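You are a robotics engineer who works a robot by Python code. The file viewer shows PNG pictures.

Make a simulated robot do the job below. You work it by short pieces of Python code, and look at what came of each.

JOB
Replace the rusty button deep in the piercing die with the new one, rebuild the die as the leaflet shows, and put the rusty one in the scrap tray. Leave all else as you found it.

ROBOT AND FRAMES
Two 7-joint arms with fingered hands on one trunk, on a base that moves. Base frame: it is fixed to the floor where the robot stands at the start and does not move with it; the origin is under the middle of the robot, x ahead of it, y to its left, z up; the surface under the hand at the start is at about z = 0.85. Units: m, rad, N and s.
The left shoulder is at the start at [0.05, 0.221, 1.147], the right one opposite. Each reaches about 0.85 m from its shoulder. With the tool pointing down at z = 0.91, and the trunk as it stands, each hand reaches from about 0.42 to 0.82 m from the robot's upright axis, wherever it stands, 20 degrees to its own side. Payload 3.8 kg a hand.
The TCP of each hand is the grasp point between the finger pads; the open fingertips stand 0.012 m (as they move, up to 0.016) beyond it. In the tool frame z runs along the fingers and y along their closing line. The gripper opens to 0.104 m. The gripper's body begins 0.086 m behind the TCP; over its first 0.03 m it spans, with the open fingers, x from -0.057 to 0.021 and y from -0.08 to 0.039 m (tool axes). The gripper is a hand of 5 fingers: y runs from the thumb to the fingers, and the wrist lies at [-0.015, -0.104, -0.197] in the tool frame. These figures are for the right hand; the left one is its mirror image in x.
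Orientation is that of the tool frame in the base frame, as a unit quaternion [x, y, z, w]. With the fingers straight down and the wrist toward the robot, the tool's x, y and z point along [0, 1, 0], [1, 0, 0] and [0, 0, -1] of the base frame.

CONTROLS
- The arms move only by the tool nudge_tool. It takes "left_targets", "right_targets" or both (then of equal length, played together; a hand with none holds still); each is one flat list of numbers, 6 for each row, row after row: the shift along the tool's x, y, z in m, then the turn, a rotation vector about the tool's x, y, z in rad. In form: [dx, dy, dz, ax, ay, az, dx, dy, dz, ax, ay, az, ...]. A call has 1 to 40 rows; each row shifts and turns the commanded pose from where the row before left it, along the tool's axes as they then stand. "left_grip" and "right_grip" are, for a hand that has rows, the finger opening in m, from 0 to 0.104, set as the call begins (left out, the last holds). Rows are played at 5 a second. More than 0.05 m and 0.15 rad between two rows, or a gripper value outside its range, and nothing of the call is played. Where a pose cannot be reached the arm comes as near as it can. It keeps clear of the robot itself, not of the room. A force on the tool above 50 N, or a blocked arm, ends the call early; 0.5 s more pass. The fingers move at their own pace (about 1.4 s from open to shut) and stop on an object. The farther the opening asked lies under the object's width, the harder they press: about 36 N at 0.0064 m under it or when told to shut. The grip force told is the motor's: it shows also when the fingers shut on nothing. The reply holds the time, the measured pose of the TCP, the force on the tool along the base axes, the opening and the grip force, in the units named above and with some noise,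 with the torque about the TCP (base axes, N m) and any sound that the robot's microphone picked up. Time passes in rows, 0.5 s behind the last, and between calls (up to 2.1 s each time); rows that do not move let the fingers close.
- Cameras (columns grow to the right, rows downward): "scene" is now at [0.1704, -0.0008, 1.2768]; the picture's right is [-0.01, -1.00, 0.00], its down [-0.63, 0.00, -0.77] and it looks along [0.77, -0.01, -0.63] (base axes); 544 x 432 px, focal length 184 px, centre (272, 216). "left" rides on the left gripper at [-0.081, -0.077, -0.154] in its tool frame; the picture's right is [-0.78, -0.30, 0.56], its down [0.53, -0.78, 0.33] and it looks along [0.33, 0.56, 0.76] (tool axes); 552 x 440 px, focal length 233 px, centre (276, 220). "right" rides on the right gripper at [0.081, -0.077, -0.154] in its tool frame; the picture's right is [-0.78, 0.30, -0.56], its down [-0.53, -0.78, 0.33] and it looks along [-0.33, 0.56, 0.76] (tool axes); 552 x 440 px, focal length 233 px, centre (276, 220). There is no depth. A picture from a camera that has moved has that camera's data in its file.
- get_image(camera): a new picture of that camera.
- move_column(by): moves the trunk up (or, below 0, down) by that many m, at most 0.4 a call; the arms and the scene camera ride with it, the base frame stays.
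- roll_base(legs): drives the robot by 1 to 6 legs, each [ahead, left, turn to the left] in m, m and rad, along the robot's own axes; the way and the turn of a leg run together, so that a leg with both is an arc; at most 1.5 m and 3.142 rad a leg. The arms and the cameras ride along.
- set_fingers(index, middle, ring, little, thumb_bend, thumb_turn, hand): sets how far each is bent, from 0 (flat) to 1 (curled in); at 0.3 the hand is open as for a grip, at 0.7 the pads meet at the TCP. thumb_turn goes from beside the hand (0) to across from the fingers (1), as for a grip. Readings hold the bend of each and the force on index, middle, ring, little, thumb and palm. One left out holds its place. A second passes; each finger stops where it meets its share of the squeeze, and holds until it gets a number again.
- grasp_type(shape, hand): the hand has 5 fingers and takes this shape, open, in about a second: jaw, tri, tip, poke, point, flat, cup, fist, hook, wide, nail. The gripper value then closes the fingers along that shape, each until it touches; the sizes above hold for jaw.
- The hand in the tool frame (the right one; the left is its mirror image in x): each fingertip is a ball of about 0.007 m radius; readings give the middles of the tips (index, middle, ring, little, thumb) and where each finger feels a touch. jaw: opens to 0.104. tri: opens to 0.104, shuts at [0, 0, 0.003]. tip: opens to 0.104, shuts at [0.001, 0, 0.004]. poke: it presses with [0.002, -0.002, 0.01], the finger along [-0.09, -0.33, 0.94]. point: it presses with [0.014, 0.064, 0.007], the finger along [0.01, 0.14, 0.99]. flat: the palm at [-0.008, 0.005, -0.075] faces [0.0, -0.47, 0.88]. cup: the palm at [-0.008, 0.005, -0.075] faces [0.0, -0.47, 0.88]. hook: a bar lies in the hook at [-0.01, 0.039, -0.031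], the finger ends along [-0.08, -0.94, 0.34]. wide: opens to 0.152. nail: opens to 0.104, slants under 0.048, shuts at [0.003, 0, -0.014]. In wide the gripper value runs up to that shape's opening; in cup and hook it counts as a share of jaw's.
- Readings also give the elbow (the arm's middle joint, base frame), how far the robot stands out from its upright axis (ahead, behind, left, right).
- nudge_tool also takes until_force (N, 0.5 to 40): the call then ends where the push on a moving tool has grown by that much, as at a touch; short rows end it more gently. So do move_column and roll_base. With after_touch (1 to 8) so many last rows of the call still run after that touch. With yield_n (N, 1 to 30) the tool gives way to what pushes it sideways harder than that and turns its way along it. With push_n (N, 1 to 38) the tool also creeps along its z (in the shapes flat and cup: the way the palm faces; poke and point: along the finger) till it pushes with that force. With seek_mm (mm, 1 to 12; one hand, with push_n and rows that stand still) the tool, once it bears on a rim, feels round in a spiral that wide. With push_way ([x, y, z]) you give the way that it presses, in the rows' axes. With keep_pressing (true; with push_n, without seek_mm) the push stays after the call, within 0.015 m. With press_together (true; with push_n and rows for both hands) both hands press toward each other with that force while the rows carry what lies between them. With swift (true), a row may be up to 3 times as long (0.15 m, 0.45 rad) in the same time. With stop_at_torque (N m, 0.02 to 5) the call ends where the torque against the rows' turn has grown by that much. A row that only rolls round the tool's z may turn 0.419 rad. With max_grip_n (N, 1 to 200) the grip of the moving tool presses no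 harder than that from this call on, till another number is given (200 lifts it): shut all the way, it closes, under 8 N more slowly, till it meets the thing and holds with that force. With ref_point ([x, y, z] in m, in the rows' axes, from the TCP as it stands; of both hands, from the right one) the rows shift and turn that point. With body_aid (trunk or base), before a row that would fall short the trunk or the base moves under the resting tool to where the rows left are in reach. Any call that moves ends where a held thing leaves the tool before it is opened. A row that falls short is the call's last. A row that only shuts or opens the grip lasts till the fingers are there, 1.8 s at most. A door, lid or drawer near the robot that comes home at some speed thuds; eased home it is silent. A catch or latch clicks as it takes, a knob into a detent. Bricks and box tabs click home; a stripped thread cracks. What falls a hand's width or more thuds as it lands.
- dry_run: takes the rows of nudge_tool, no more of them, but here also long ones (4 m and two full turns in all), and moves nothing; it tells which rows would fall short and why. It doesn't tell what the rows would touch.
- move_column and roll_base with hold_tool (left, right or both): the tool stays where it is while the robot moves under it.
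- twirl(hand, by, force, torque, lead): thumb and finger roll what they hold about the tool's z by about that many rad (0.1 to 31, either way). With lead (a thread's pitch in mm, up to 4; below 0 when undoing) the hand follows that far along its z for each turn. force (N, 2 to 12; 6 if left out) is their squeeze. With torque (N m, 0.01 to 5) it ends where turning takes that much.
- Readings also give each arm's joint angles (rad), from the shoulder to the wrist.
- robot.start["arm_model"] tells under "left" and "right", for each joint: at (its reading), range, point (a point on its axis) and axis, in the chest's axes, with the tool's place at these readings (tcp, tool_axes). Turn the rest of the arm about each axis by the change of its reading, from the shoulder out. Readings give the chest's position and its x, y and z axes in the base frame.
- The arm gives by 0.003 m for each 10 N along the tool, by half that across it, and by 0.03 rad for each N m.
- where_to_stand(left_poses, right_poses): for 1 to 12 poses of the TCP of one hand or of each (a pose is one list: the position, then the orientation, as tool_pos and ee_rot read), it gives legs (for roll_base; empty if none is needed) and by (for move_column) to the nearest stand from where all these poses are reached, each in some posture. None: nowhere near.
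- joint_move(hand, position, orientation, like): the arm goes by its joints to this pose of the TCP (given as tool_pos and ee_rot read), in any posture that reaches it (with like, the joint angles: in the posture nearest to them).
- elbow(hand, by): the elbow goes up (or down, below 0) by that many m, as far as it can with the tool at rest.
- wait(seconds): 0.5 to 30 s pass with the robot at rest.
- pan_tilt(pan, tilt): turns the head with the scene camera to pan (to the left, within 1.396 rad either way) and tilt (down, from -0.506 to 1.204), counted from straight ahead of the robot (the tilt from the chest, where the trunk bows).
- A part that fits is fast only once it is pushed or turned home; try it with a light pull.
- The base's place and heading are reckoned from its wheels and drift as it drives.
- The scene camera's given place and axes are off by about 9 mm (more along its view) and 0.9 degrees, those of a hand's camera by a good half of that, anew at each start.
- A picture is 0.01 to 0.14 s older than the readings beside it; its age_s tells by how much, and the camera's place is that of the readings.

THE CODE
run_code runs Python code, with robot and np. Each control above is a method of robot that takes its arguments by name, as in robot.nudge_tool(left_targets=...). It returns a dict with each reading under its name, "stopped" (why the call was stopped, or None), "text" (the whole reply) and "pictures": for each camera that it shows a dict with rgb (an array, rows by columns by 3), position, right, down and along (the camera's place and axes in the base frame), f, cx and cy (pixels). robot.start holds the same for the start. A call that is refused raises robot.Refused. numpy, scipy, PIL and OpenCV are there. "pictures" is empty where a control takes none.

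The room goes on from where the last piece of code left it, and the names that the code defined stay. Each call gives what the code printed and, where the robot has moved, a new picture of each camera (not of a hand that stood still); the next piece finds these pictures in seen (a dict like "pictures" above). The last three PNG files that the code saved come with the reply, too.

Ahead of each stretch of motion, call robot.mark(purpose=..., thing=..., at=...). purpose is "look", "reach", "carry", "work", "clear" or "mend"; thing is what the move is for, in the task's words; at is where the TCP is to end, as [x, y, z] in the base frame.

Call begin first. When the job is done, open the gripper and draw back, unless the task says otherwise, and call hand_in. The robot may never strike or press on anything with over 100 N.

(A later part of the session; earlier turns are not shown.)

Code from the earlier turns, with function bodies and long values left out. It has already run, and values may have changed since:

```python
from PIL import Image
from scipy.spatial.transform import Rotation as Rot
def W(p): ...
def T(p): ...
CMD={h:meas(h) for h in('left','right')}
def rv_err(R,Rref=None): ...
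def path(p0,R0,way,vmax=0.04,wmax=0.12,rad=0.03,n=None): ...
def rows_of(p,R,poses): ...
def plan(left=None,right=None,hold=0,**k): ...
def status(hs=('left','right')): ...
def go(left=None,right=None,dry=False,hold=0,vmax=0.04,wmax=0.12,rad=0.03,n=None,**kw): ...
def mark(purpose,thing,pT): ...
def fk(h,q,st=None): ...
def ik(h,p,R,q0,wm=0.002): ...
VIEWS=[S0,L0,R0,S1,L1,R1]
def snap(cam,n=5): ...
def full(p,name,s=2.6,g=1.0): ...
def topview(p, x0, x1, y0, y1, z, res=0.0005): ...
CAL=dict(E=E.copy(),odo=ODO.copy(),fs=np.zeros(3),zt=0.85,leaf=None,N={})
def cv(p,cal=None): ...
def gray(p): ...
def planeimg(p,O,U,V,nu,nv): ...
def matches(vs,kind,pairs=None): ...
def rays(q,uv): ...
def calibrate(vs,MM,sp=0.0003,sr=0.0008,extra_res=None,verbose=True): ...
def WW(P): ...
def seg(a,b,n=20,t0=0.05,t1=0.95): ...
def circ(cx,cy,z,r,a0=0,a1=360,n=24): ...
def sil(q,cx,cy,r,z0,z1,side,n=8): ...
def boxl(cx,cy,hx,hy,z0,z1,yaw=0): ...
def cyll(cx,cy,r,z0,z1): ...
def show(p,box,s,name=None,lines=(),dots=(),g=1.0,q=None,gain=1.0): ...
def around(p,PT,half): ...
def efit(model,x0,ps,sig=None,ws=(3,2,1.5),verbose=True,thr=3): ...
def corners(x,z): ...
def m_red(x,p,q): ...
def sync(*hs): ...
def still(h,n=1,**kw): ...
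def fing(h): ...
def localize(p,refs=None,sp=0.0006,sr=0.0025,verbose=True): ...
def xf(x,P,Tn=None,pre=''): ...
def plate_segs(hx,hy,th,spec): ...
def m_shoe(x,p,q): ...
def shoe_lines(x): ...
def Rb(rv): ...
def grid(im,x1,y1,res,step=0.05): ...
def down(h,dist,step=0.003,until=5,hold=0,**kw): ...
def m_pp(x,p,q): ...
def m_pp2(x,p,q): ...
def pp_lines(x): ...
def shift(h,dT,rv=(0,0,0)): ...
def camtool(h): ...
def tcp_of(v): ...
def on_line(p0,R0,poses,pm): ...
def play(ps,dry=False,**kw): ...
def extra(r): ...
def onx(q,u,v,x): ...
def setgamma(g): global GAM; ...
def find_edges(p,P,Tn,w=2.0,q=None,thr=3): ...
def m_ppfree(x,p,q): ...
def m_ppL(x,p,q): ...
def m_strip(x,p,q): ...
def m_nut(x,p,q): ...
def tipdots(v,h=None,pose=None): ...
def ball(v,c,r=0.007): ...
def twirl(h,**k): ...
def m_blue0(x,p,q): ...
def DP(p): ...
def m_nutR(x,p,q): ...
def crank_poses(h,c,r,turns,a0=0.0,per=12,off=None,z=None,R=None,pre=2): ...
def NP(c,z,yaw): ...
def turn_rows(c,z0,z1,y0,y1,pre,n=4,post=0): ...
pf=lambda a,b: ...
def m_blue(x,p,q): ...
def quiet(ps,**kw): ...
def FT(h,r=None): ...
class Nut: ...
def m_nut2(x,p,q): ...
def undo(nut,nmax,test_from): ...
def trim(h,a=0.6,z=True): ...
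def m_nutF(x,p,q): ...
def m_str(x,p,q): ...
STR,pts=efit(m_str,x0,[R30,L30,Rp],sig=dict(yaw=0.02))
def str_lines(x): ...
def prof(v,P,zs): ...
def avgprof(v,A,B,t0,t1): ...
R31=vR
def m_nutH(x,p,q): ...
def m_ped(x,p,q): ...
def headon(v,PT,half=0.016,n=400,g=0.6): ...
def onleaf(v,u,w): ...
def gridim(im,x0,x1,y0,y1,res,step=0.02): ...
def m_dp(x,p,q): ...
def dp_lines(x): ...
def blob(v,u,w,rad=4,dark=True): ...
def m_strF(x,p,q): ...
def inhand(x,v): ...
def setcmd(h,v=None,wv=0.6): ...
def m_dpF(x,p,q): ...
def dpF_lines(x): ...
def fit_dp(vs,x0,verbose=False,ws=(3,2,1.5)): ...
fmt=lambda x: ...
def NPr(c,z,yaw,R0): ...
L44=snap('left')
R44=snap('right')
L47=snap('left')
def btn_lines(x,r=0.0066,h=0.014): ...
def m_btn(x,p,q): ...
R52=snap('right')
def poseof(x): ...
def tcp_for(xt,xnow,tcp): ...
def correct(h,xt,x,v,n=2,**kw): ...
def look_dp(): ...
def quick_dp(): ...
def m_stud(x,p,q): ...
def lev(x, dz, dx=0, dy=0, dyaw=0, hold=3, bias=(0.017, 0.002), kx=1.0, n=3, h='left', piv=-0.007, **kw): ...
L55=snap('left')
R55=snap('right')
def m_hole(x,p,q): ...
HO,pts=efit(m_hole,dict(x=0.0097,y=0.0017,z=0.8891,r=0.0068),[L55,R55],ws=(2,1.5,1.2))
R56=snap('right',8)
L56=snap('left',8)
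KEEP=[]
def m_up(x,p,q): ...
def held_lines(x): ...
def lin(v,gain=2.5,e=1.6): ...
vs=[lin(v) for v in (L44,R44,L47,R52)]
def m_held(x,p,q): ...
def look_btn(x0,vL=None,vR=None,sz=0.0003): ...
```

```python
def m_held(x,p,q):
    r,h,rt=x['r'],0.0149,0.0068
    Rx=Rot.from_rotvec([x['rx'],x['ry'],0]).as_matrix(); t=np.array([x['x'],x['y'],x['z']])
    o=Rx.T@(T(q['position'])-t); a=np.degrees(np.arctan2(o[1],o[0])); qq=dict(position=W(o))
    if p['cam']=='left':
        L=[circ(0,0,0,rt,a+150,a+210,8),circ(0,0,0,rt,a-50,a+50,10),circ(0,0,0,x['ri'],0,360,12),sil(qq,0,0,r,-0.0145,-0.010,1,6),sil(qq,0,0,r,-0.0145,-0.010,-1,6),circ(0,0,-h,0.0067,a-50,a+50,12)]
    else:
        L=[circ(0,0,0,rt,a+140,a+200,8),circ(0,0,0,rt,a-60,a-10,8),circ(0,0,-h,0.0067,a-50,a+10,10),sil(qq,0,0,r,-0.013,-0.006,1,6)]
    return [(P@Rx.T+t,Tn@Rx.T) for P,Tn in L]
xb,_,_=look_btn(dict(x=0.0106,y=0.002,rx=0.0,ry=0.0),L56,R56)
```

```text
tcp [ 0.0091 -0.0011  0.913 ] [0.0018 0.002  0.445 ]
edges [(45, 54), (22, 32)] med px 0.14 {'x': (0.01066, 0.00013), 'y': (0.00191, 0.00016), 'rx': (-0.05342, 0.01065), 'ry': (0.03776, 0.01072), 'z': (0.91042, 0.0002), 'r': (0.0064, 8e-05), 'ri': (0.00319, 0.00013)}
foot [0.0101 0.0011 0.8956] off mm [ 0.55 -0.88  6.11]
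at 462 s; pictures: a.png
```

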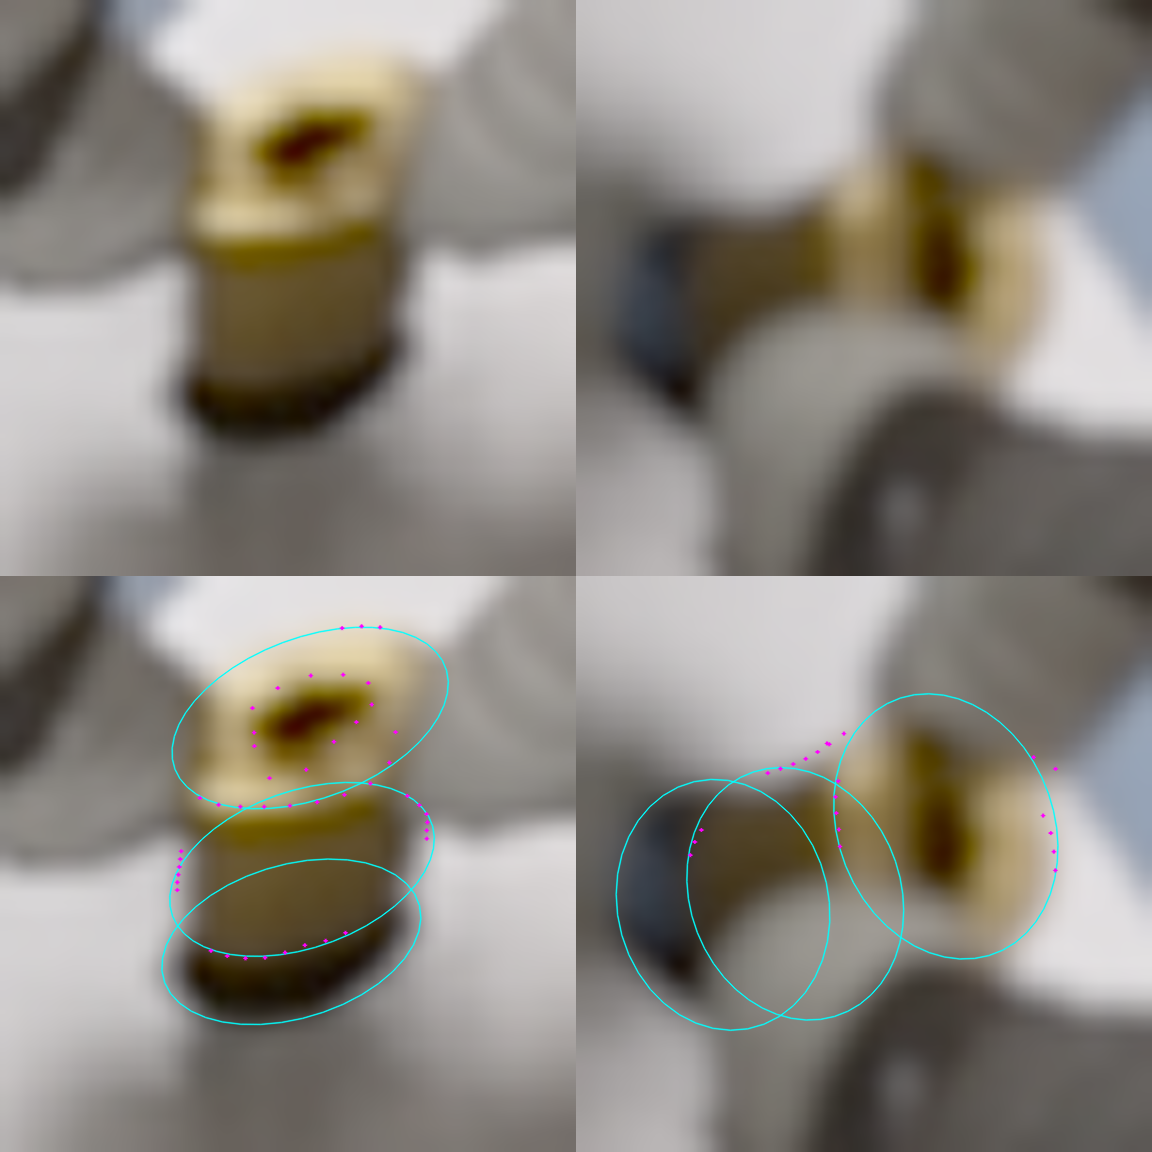

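```python
def btn_move(x,v,rv,dz_target,n=2,**kw):
    CMD['right']=tcp_of(v); p,R=CMD['right']
    ft=W(xf(dict(x,rz=0),np.array([[0,0,-0.0149]]))[0]); D=Rb(rv); tg=W([HO['x'],HO['y'],HO['z']+dz_target])
    g=(tg+D@(p-ft),D@R)
    return play({'right':path(p,R,[g],n=n)},**kw)
r=btn_move(xb,R56,[0.04,-0.036,0],0.0015,n=3,until_force=2)
fing('right')
xb,vL,vR=look_btn(dict(x=HO['x'],y=HO['y'],rx=0.0,ry=0.0))
```

```text
t 462.4 stopped: None {}
right T [0.0099 0.0005 0.9075] rot [ 0.0321 -0.044   0.4455] | meas-cmd [ 0.002   0.0015 -0.0008] [-0.0006 -0.0018  0.0004]
   F [ 0.1664 -0.3903  0.9   ] M [ 0.0111 -0.026  -0.02  ] w 0.0076 gf 9.6 tip ff [10.2, 0.1, 0.0, 0.0, 10.2, 0.0] q [1.578, 0.635, -1.566, 1.932, -2.258, 1.094, -2.135] elb [-0.2037 -0.3727  1.1143]
tips [[0.0005, 0.0112, 0.0038], [-0.0082, -0.0021, -0.0596], [-0.0246, -0.0052, -0.0657], [-0.0368, -0.0054, -0.0697], [0.0007, -0.0122, 0.0029]] touch [[0.0007, 0.0055, 0.004], None, None, None, [-0.0002, -0.0069, 0.0033]] bend [0.67, 1.0, 1.0, 1.0, 0.67, 1.0]
tcp [ 0.0082 -0.0006  0.9081] [ 0.0305 -0.0448  0.4456]
edges [(42, 54), (21, 32)] med px 0.11 {'x': (0.00966, 0.00012), 'y': (0.0014, 0.00015), 'rx': (-0.03103, 0.01254), 'ry': (-0.03038, 0.01054), 'z': (0.90567, 0.0002), 'r': (0.00678, 8e-05), 'ri': (0.00298, 0.00012)}
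foot [0.0101 0.0009 0.8908] off mm [ 0.57 -1.06  1.34]
at 462 s; pictures: scene, right, a.png
```

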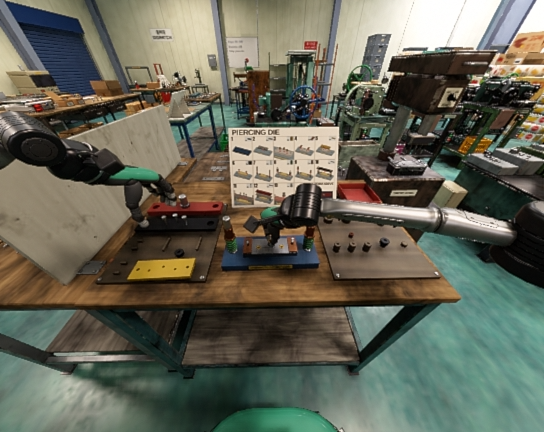

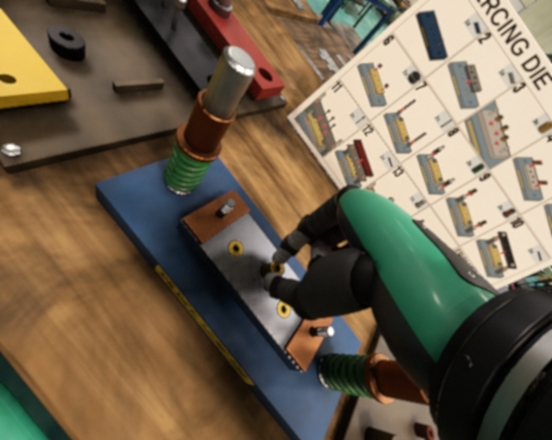

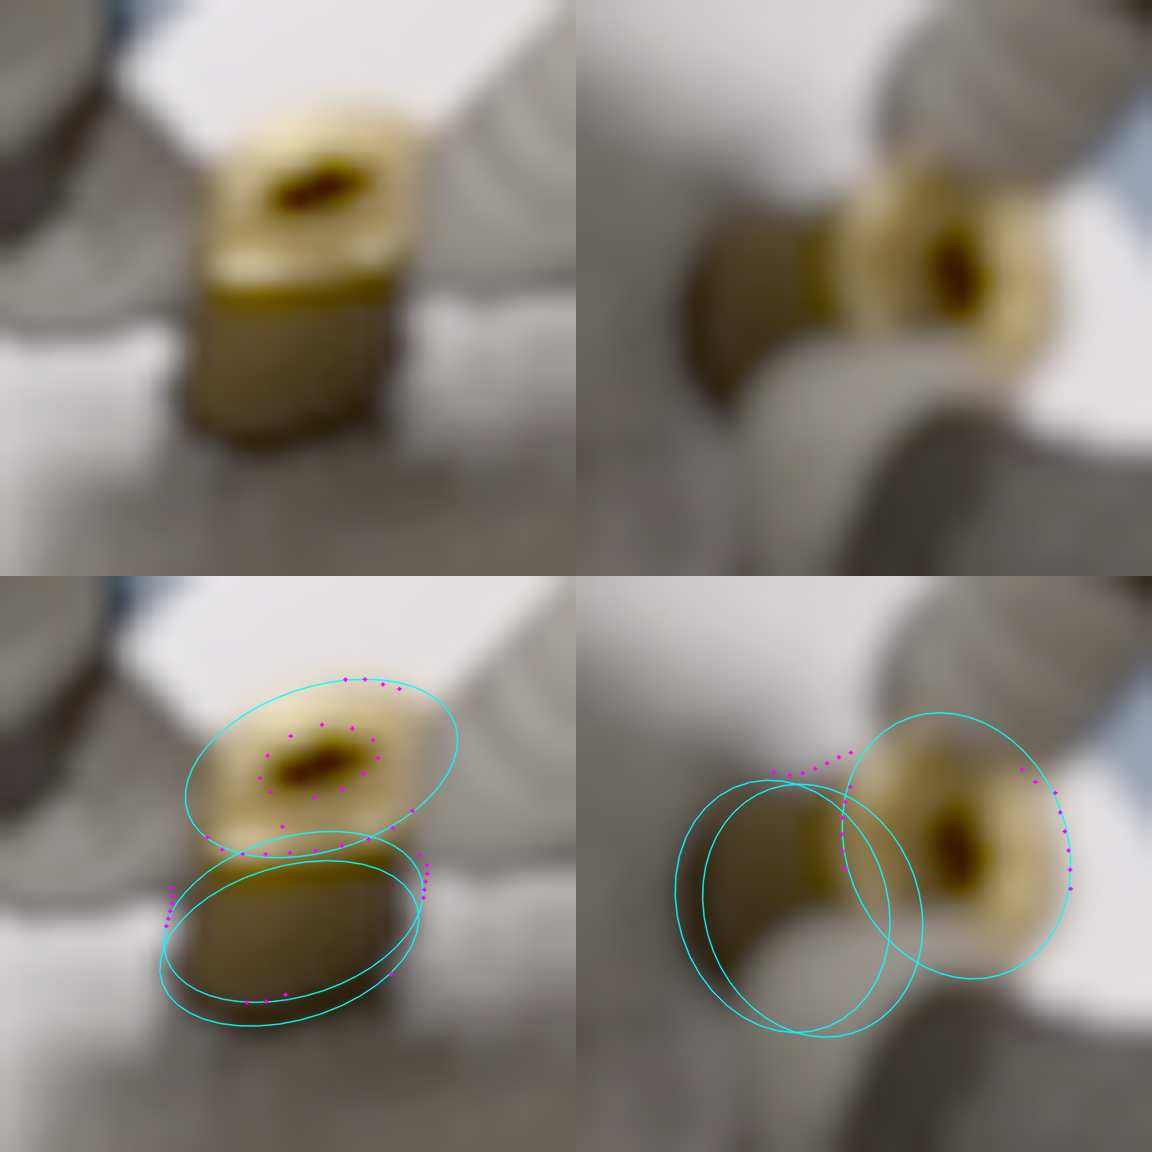

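```python
ps=[shift('right',[-0.0003,0.0008,-z]) for z in (0.0003,0.001,0.002,0.003,0.004,0.005,0.006)]
r=play({'right':ps},until_force=1.8)
fing('right')
xb,vL,vR=look_btn(dict(x=HO['x'],y=HO['y'],rx=0.0,ry=0.0))
```

```text
t 463.8 stopped: stopped in row 5 (right hand): the force on the tool changed by as much as was asked; the commanded pose now lies on the row's line, as far along as the tool got {}
right T [0.0098 0.001  0.9071] rot [ 0.0305 -0.0451  0.4447] | meas-cmd [0.0022 0.0012 0.    ] [-0.0019 -0.0033 -0.0003]
   F [ 0.482  -0.4094  0.8   ] M [ 0.0334 -0.0242  0.01  ] w 0.008 gf 10.3 tip ff [10.3, 0.0, 0.1, 0.0, 10.3, 0.0] q [1.578, 0.634, -1.566, 1.932, -2.258, 1.096, -2.135] elb [-0.2031 -0.3733  1.1125]
tips [[0.0005, 0.0112, 0.0038], [-0.0082, -0.0021, -0.0596], [-0.0246, -0.0052, -0.0657], [-0.0368, -0.0054, -0.0697], [0.0007, -0.0122, 0.0029]] touch [[0.0005, 0.0058, 0.0044], None, None, None, [-0.0004, -0.0077, 0.0036]] bend [0.67, 1.0, 1.0, 1.0, 0.67, 1.0]
tcp [ 0.0081 -0.0001  0.9078] [ 0.0299 -0.0433  0.4451]
edges [(46, 54), (20, 32)] med px 0.14 {'x': (0.00943, 0.00012), 'y': (0.00214, 0.00015), 'rx': (-0.05796, 0.01423), 'ry': (-0.04934, 0.01143), 'z': (0.90558, 0.0002), 'r': (0.00653, 8e-05), 'ri': (0.00292, 0.00013)}
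foot [0.0102 0.0013 0.8907] off mm [ 0.62 -0.72  1.28]
at 464 s; pictures: scene, a.png
```

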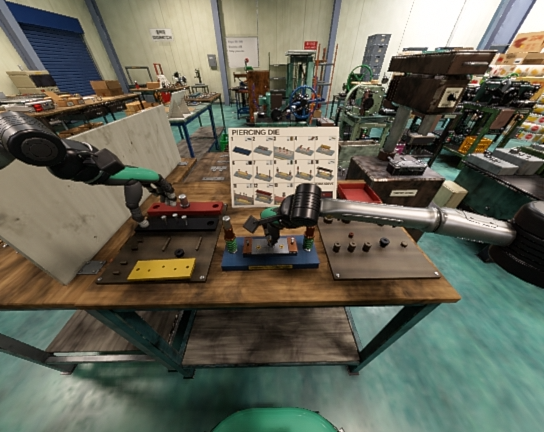

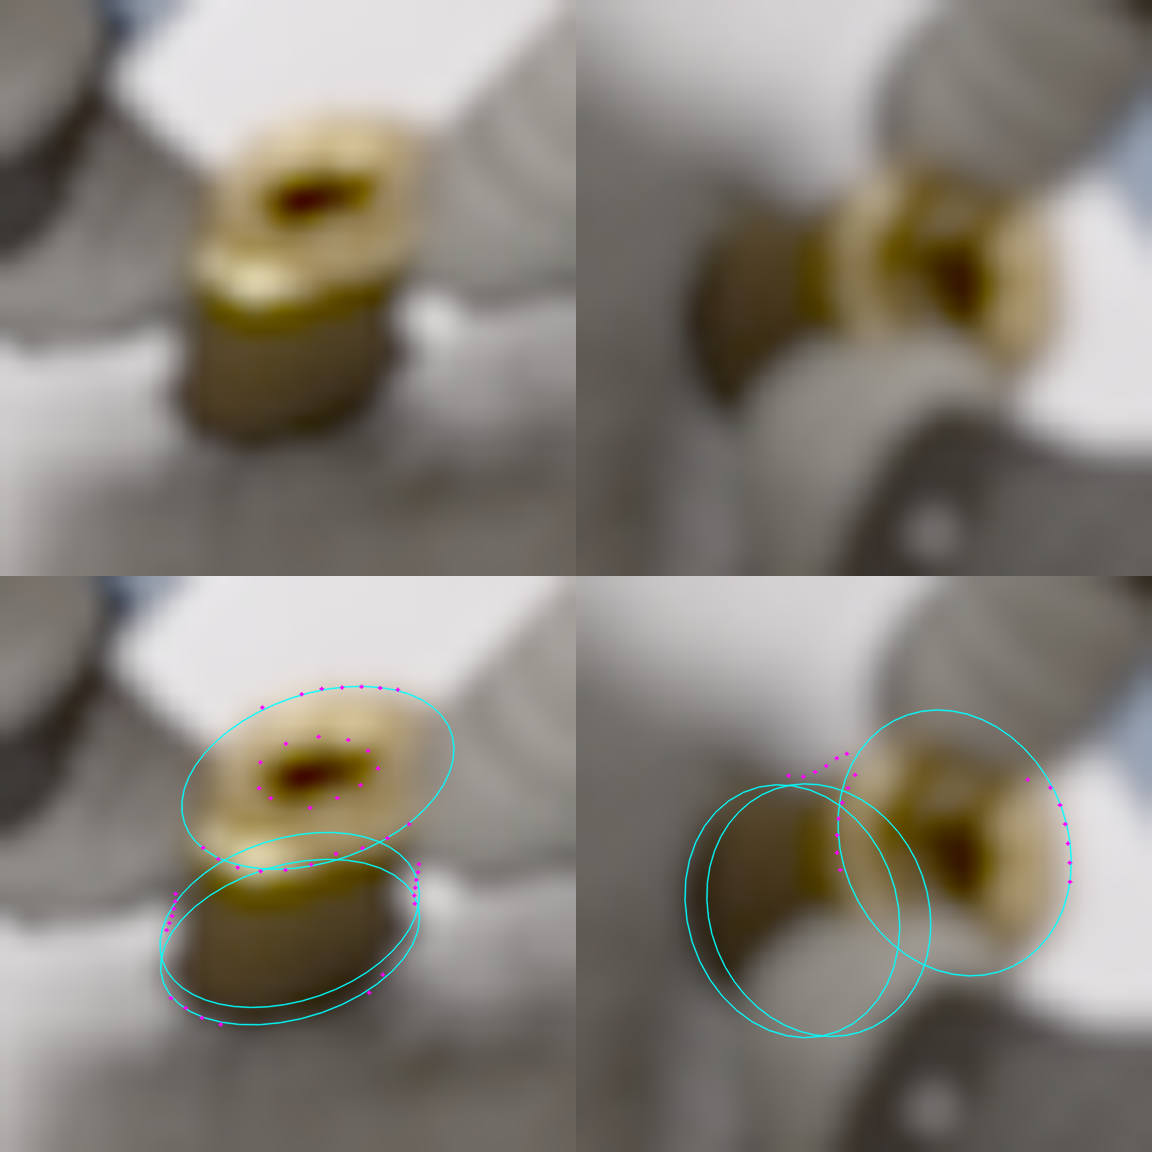

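```python
ps=[shift('right',[-0.00055,0.0007,-z]) for z in (-0.0003,-0.0003,0.0005,0.0015,0.0025,0.0035,0.0045,0.0055)]
r=play({'right':ps},until_force=2.5)
fing('right')
xb,vL,vR=look_btn(dict(x=HO['x'],y=HO['y'],rx=0.0,ry=0.0))
```

```text
t 466.1 stopped: stopped in row 8 (right hand): the force on the tool changed by as much as was asked; the commanded pose now lies on the row's line, as far along as the tool got {}
right T [0.0094 0.0008 0.9041] rot [ 0.0322 -0.044   0.4447] | meas-cmd [0.0023 0.0003 0.    ] [-0.0005 -0.0018 -0.0003]
   F [0.1493 0.3711 0.4   ] M [ 0.0112  0.0278 -0.02  ] w 0.008 gf 9.8 tip ff [10.3, 0.0, 0.1, 0.0, 11.4, 0.0] q [1.573, 0.63, -1.569, 1.93, -2.265, 1.094, -2.129] elb [-0.2007 -0.3722  1.1117]
tips [[0.0005, 0.0112, 0.0038], [-0.0082, -0.0021, -0.0596], [-0.0246, -0.0052, -0.0657], [-0.0368, -0.0054, -0.0697], [0.0007, -0.0122, 0.0029]] touch [[0.0007, 0.0066, 0.0046], None, None, None, [0.0008, -0.0068, 0.0035]] bend [0.67, 1.0, 1.0, 1.0, 0.67, 1.0]
tcp [0.0075 0.001  0.9048] [ 0.0298 -0.0432  0.4454]
edges [(53, 54), (27, 32)] med px 0.19 {'x': (0.00906, 0.00013), 'y': (0.00282, 0.00016), 'rx': (-0.08479, 0.0103), 'ry': (-0.05739, 0.01012), 'z': (0.90226, 0.00023), 'r': (0.00706, 0.00011), 'ri': (0.00285, 0.00012)}
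foot [0.0099 0.0016 0.8874] off mm [ 0.37 -0.44 -2.  ]
at 466 s; pictures: scene, a.png
```

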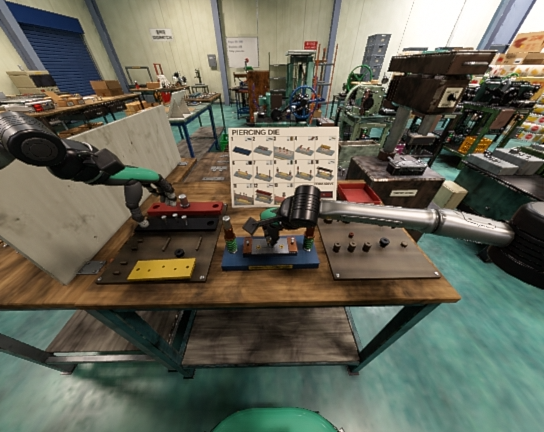

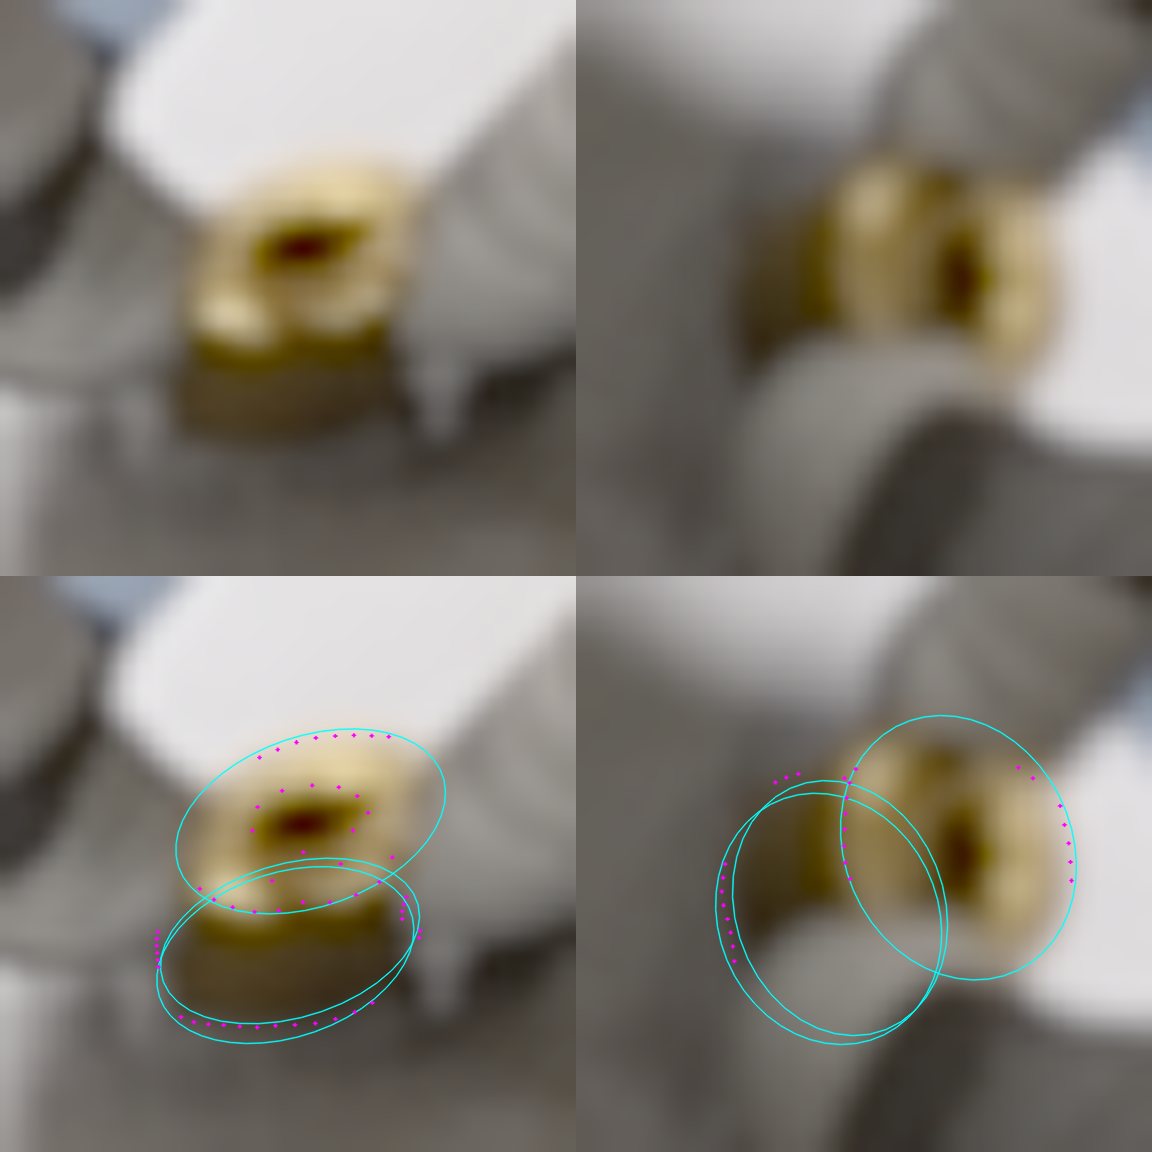

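```python
r=still('right',2,right_grip=0.022)
print({k:v for k,v in r.items() if 'sound' in k or 'heard' in k}); print(r['text'][-300:])
vR=snap('right',8); vL=snap('left',8); localize(vR,verbose=False); localize(vL,verbose=False)
hl=[circ(HO['x'],HO['y'],HO['z'],0.0069,0,359.9,40)[0]]
Image.fromarray(np.hstack([show(vL,around(vL,[0.0096,0.002,0.893],30),10,g=0.6,lines=hl),show(vR,(244,240,304,300),10,g=0.6,lines=hl)])).save('a.png')
```

```text
t 467.9 stopped: None {'left_mean force': [0.02, 0.15, 0.14], 'right_mean force': [0.56, 0.16, 1.29]}
right T [0.0088 0.0021 0.904 ] rot [ 0.0322 -0.044   0.4447] | meas-cmd [ 0.0017  0.0015 -0.0001] [-0.0005 -0.0018 -0.0003]
   F [ 0.8542 -0.0202  3.3   ] M [-0.0036  0.0446  0.01  ] w 0.0248 gf 0.0 tip ff [0.0, 0.0, 0.0, 0.1, 3.1, 0.0] q [1.573, 0.63, -1.569, 1.93, -2.265, 1.094, -2.129] elb [-0.2023 -0.3719  1.1114]
{}
524]
trunk travel left (down, up): [-0.225, 0.231]
robot x, y, heading: [0.1108, -0.1494, 0.385]
stands out: [0.572, 0.361, 0.571, 0.427]
chest position: [0.12, -0.1445, 1.1515]
chest axes: [[0.9192, 0.3677, -0.141], [-0.3715, 0.9284, -0.0001], [0.1309, 0.0525, 0.99]]
head pan, tilt: [-0.007, 0.543]
at 468 s; pictures: scene, right, a.png
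```

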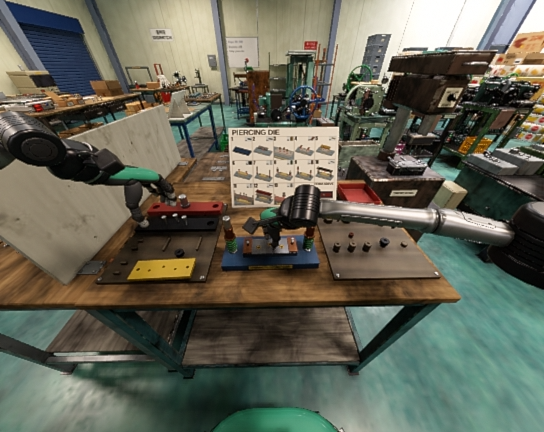

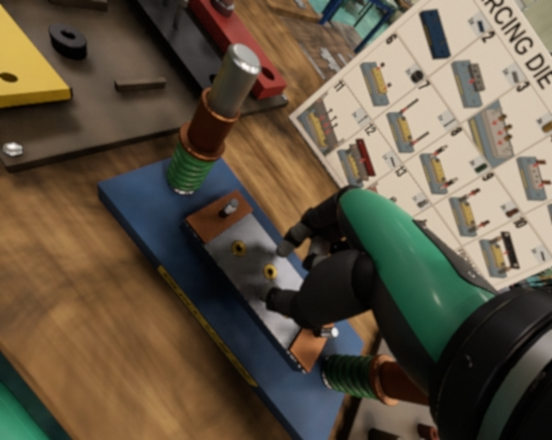

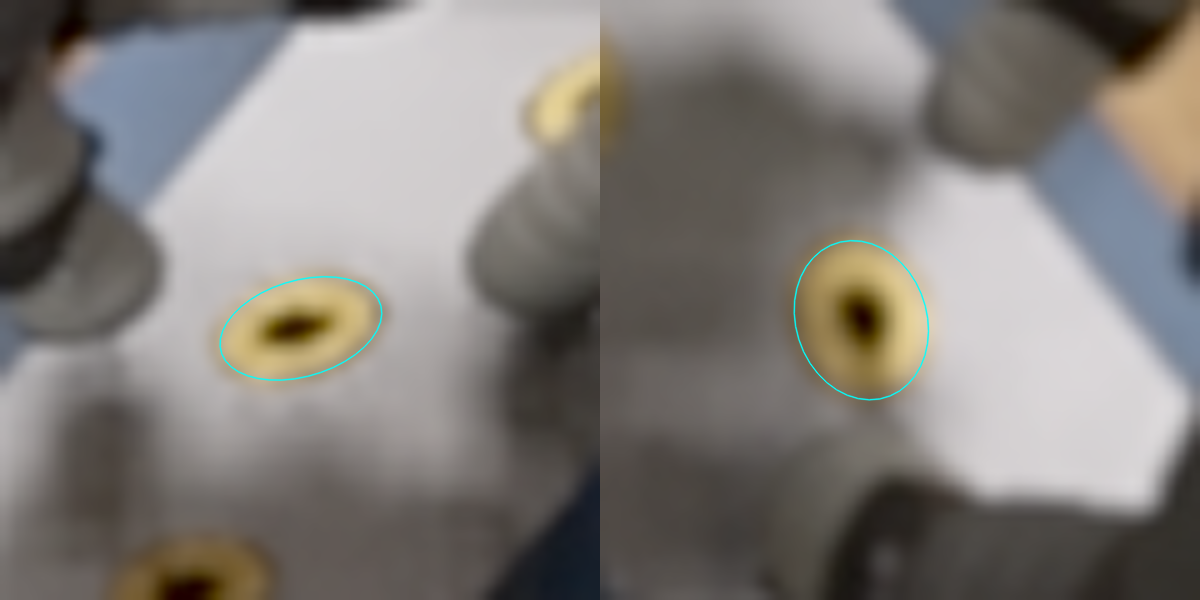

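```python
mark('clear','new button',[0.008,-0.02,1.03])
CMD['right']=tcp_of(vR); p0=T(CMD['right'][0])
r=go(right=[(W([p0[0],p0[1],0.93]),CMD['right'][1]),NP((0.008,-0.005),1.0,0.42),NP((0.009,-0.05),1.03,0.36)],rad=0.03,right_grip=0.036)
mark('reach','left knurled nut',[0.0216,-0.3449,0.884])
r=go(right=[NP((0.014,-0.19),1.03,0.22),NP((0.021,-0.338),0.96,0.1),NP((0.0216,-0.3449),0.905,0.1)],rad=0.05)
R57=snap('right'); L57=snap('left'); localize(R57); localize(L57); print(T(tcp_of(R57)[0]),rv_err(tcp_of(R57)[1]))
NL,pts=efit(m_nut2,dict(x=0.0216,y=-0.3449,z=0.8835),[R57],sig=dict(z=0.0005))
show(R57,(230,225,330,325),9,'a.png',g=0.6,lines=cyll(NL['x'],NL['y'],0.01185,NL['z']-0.01118,NL['z']),dots=pts[0])
show(L57,(420,20,552,190),6,'b.png',g=0.7,lines=hl)
```

```text
t 469.6 stopped: None {}
right T [ 0.0139 -0.05    1.0296] rot [ 0.0078 -0.0044  0.3631] | meas-cmd [ 0.0049  0.     -0.0004] [ 0.0085 -0.0029  0.0031]
   F [ 0.1099 -0.7987  0.5   ] M [ 0.0167  0.0148 -0.01  ] w 0.0353 gf 0.0 tip ff [0.0, 0.0, 0.0, 0.0, 0.0, 0.0] q [1.77, 0.728, -1.407, 1.946, -1.951, 1.314, -2.251] elb [-0.2151 -0.396   1.165 ]
t 472.1 stopped: None {}
right T [ 0.0241 -0.3455  0.901 ] rot [0.0044 0.0006 0.1034] | meas-cmd [ 0.0025 -0.0006 -0.004 ] [0.0044 0.0008 0.0034]
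   F [ 0.5567 -0.2239 -0.3   ] M [ 0.0093 -0.0037  0.02  ] w 0.0353 gf 0.1 tip ff [0.0, 0.1, 0.0, 0.1, 0.0, 0.0] q [1.459, 1.403, -1.435, 1.923, -1.962, 0.897, -2.604] elb [-0.3781 -0.5079  1.1312]
loc right 128 45 dpos [-0.001   0.0018  0.0004] drot [0.0008 0.001  0.001 ] rms 0.81
loc left 589 615 dpos [ 0.0019 -0.0016 -0.0001] drot [-0.0002  0.0014  0.0002] rms 0.43
[ 0.0228 -0.3426  0.9029] [ 0.0034 -0.0004  0.1038]
edges [(24, 30)] med px 0.16 {'x': (0.02266, 0.00027), 'y': (-0.3447, 0.00025), 'z': (0.88397, 0.00047)}
at 472 s; pictures: scene, right, a.png, b.png
```

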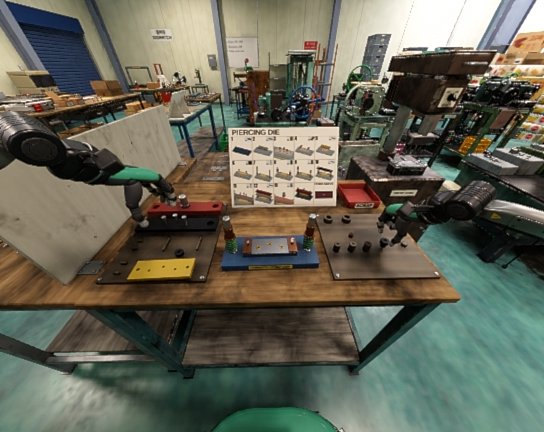

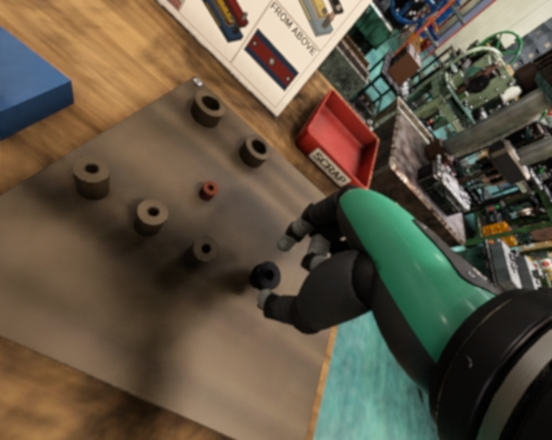

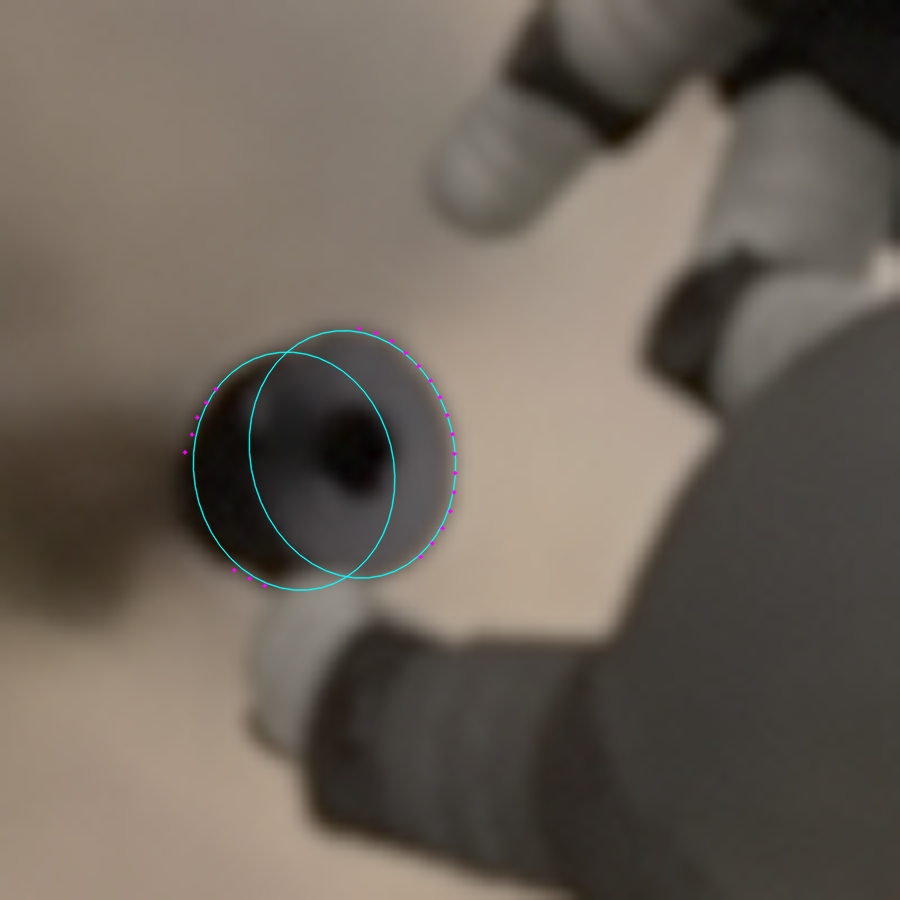

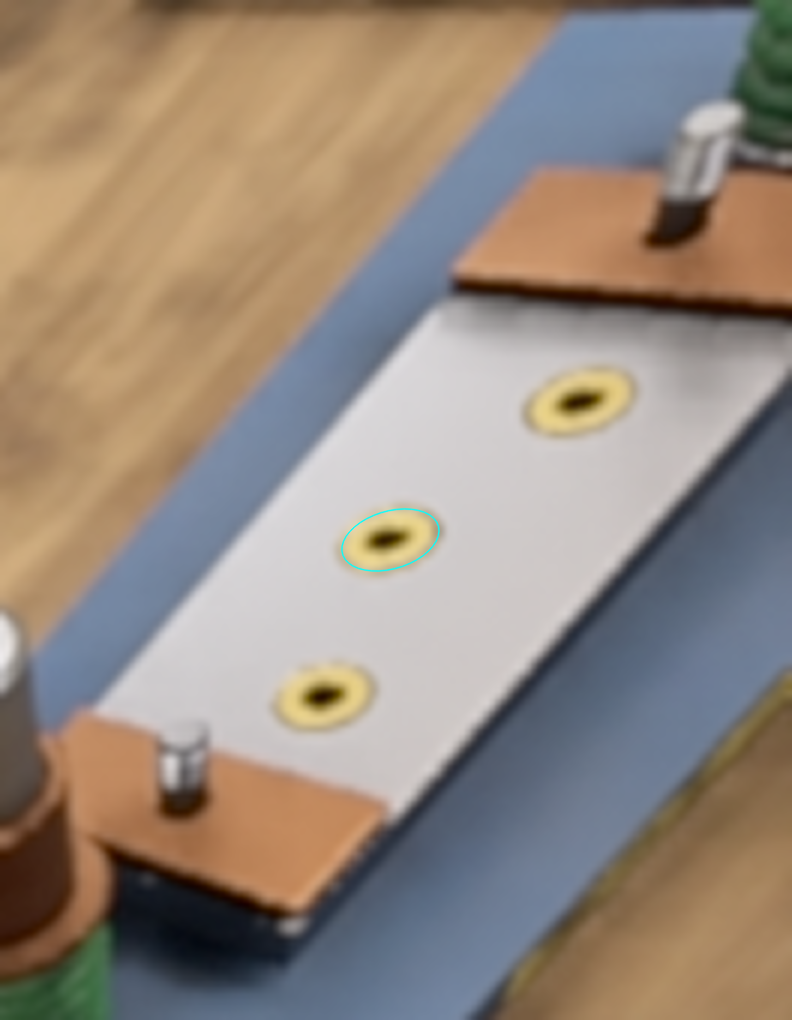

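```python
CMD['right']=tcp_of(R57)
tg=np.array([0.0213,-0.3446])
r=play({'right':[NP(tg,z,0.1) for z in (0.897,0.891,0.886,0.8838)]},until_force=3)
if not r['stopped']:
    r=still('right',3,right_grip=0.0,max_grip_n=10); fing('right')
    R58=snap('right'); localize(R58); p,R=tcp_of(R58); print(T(p),rv_err(R))
    mark('carry','left knurled nut',[-0.007,-0.275,1.02])
    CMD['right']=(p,R); p0=T(p)
    r=go(right=[NP(p0[:2],0.92,0.1),NP((-0.007,-0.275),1.02,0.3)],rad=0.03,vmax=0.035)
    fing('right')
R59=snap('right'); localize(R59)
Image.fromarray(np.hstack([show(v,(250,240,310,300),9,g=0.45) for v in (R31,R58,R59)])).save('a.png')
SR0,pts=efit(lambda x,p,q:[seg(*c,n) for c,n in zip(zip(corners(dict(STR,**x),x['z']),np.roll(corners(dict(STR,**x),x['z']),-1,0)),(20,10,20,10))],dict(cx=-0.062,cy=0.287,yaw=0.02,z=0.881),[L57,L55],sig=dict(z=0.001,yaw=0.05))
show(L57,(290,250,460,420),6,'b.png',g=0.7,lines=str_lines(dict(STR,**SR0)),dots=pts[0])
```

```text
t 473.3 stopped: None {}
right T [ 0.0226 -0.3461  0.884 ] rot [ 0.0056 -0.0011  0.1045] | meas-cmd [ 0.0013 -0.0015  0.0002] [ 0.0056 -0.0008  0.0045]
   F [-0.5758 -0.0918  0.7   ] M [-0.0316  0.0019  0.03  ] w 0.0353 gf 0.0 tip ff [0.0, 0.0, 0.1, 0.1, 0.0, 0.1] q [1.426, 1.403, -1.45, 1.916, -1.993, 0.853, -2.588] elb [-0.3763 -0.5068  1.1276]
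t 475.2 stopped: None {'left_mean force': [0.06, -0.06, 0.19], 'right_mean force': [-0.17, -0.01, -0.06]}
right T [ 0.0225 -0.3462  0.884 ] rot [ 0.0056 -0.0011  0.1034] | meas-cmd [ 0.0012 -0.0016  0.0002] [ 0.0056 -0.0008  0.0034]
   F [ 0.0192  0.3156 -1.1   ] M [ 0.0316 -0.0019  0.01  ] w 0.0168 gf 10.1 tip ff [9.5, 0.0, 0.0, 0.0, 9.5, 0.1] q [1.426, 1.403, -1.45, 1.916, -1.995, 0.853, -2.588] elb [-0.3763 -0.5068  1.1276]
tips [[-0.0002, 0.0171, 0.0038], [-0.0083, -0.0046, -0.0553], [-0.0248, -0.0065, -0.0634], [-0.0356, -0.0073, -0.0683], [0.0005, -0.0148, 0.003]] touch [[0.001, 0.0129, 0.004], None, None, None, [-0.0008, -0.01, 0.0035]] bend [0.62, 0.99, 1.0, 1.0, 0.64, 1.0]
loc right 88 28 dpos [-0.0006  0.001   0.0015] drot [-0.0015  0.001   0.0003] rms 0.83
[ 0.0212 -0.3446  0.885 ] [ 0.0018 -0.001   0.1043]
t 477.2 stopped: None {}
right T [-0.0062 -0.277   1.018 ] rot [-0.0006  0.0044  0.2951] | meas-cmd [ 0.0008 -0.002  -0.002 ] [-0.0012  0.0043 -0.0049]
   F [-0.0363  0.4457 -0.9   ] M [ 0.0075  0.0186 -0.02  ] w 0.0168 gf 9.8 tip ff [9.0, 0.0, 0.0, 0.0, 8.9, 0.0] q [1.642, 1.37, -1.299, 2.059, -1.74, 1.169, -2.714] elb [-0.3676 -0.506   1.152 ]
tips [[-0.0002, 0.0171, 0.0038], [-0.008, -0.0018, -0.0592], [-0.0248, -0.0038, -0.067], [-0.0372, -0.0052, -0.0707], [0.0, -0.0158, 0.0034]] touch [[0.0007, 0.0124, 0.0036], None, None, None, [-0.001, -0.0101, 0.0029]] bend [0.62, 1.0, 1.0, 1.0, 0.64, 1.0]
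loc right 572 775 dpos [ 0.0004 -0.0005  0.0004] drot [-0.0004 -0.0002  0.0003] rms 0.41
edges [(60, 60), (60, 60)] med px 0.05 {'cx': (-0.06087, 4e-05), 'cy': (0.28393, 7e-05), 'yaw': (0.04083, 0.00076), 'z': (0.88193, 0.00018)}
at 477 s; pictures: scene, right, a.png, b.png
```

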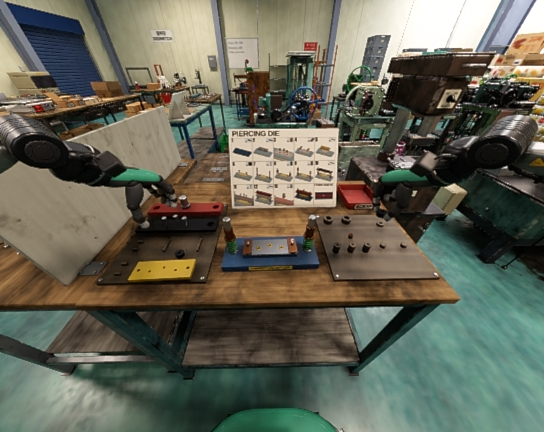

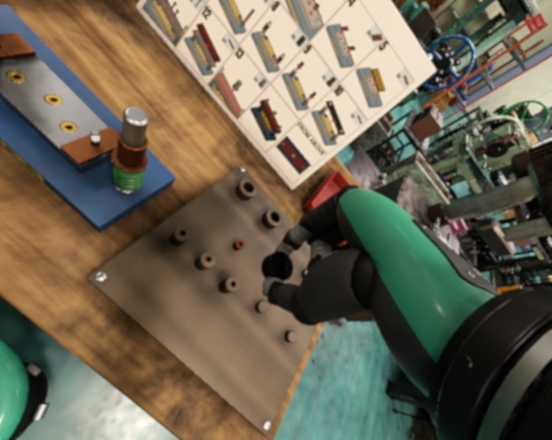

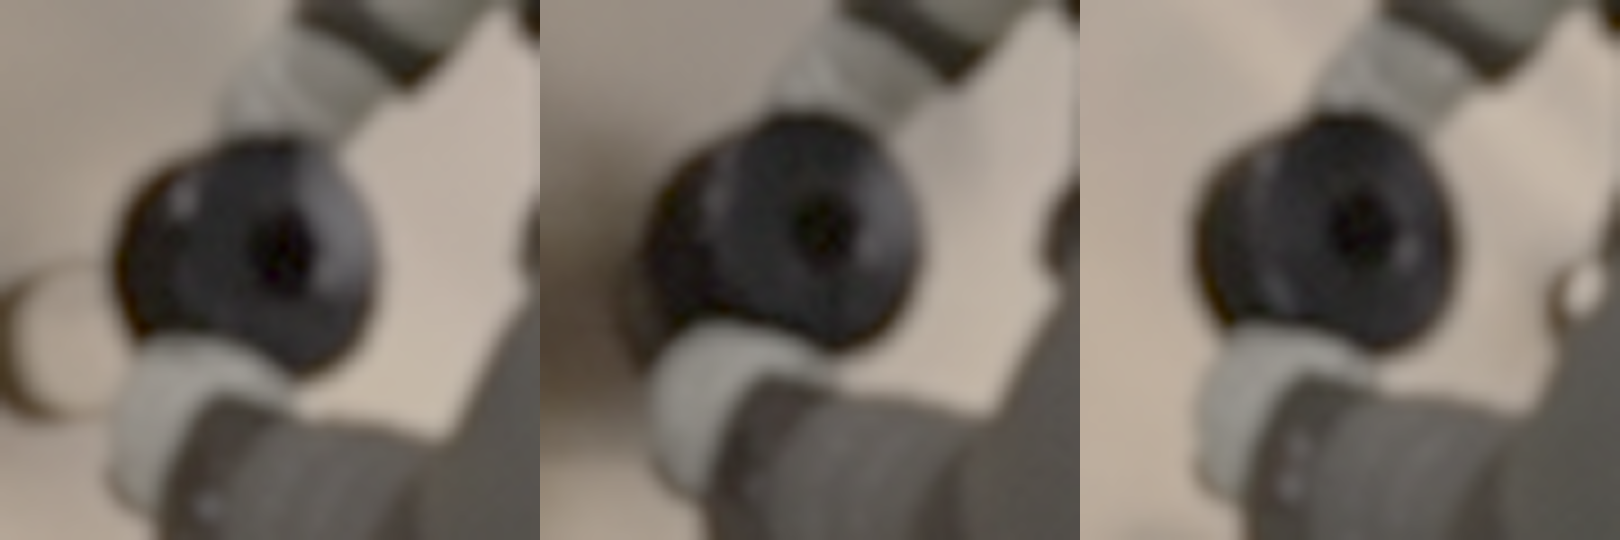

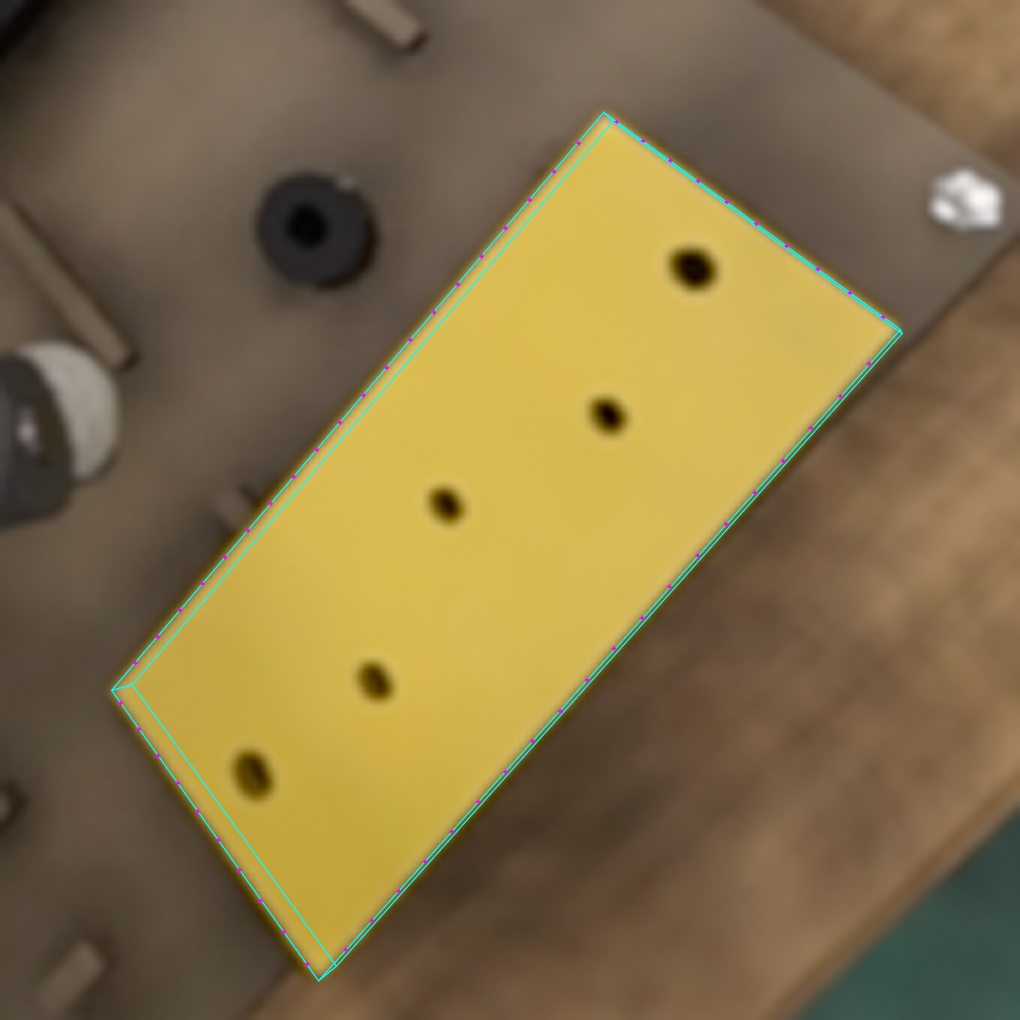

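```python
mark('reach','yellow stripper plate',[-0.0617,0.2815,0.880])
CMD['left']=tcp_of(snap('left')); localize(VIEWS[-1],verbose=False); CMD['left']=tcp_of(VIEWS[-1])
r=go(left=[NP((-0.058,0.281),0.94,-0.02),NP((-0.0617,0.2815),0.898,0.012)],left_grip=0.064)
L60=snap('left'); localize(L60); print(T(tcp_of(L60)[0]),rv_err(tcp_of(L60)[1])); fing('left')
x,pts=efit(m_strF,dict(x=SR0['cx'],y=SR0['cy'],z=0.8815,rx=0,ry=0,rz=0.041),[L60],sig=dict(x=.002,y=.002,z=.0007,rx=1e-4,ry=1e-4,rz=.01))
show(L60,(160,120,500,400),3,'a.png',g=0.7,lines=str_lines(dict(STR,**SR0)),dots=pts[0]); SR1=x
```

```text
t 478.8 stopped: None {}
left T [-0.0621  0.2828  0.899 ] rot [0.0033 0.0022 0.0118] | meas-cmd [-0.0004  0.0013  0.001 ] [ 0.0033  0.0023 -0.0002]
   F [ 0.5022  0.4447 -0.1   ] M [ 0.0408 -0.0056  0.01  ] w 0.0646 gf 0.1 jaw ff [0.1, 0.0, 0.0, 0.0, 0.0, 0.1] q [1.257, 1.534, -1.297, 2.325, 0.908, -1.044, 0.983] elb [-0.4166  0.5089  1.1391]
loc left 126 0 dpos [ 0.0007 -0.0012  0.    ] drot [ 0.001   0.0009 -0.0007] rms 0.6
[-0.0604  0.2819  0.8987] [0.0035 0.0035 0.0104]
tips [[-0.0052, 0.0388, 0.0036], [0.0106, 0.0384, 0.0043], [0.0267, 0.0398, 0.0001], [0.0434, 0.0405, -0.0119], [0.0002, -0.0404, 0.003]] touch None bend [0.46, 0.45, 0.45, 0.45, 0.45, 0.99]
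edges [(52, 55)] med px 0.09 {'x': (-0.06047, 0.00014), 'y': (0.28392, 7e-05), 'z': (0.8804, 0.00025), 'rx': (0.0, 0.0001), 'ry': (0.0, 0.0001), 'rz': (0.03977, 0.00208)}
at 479 s; pictures: scene, left, a.png
```

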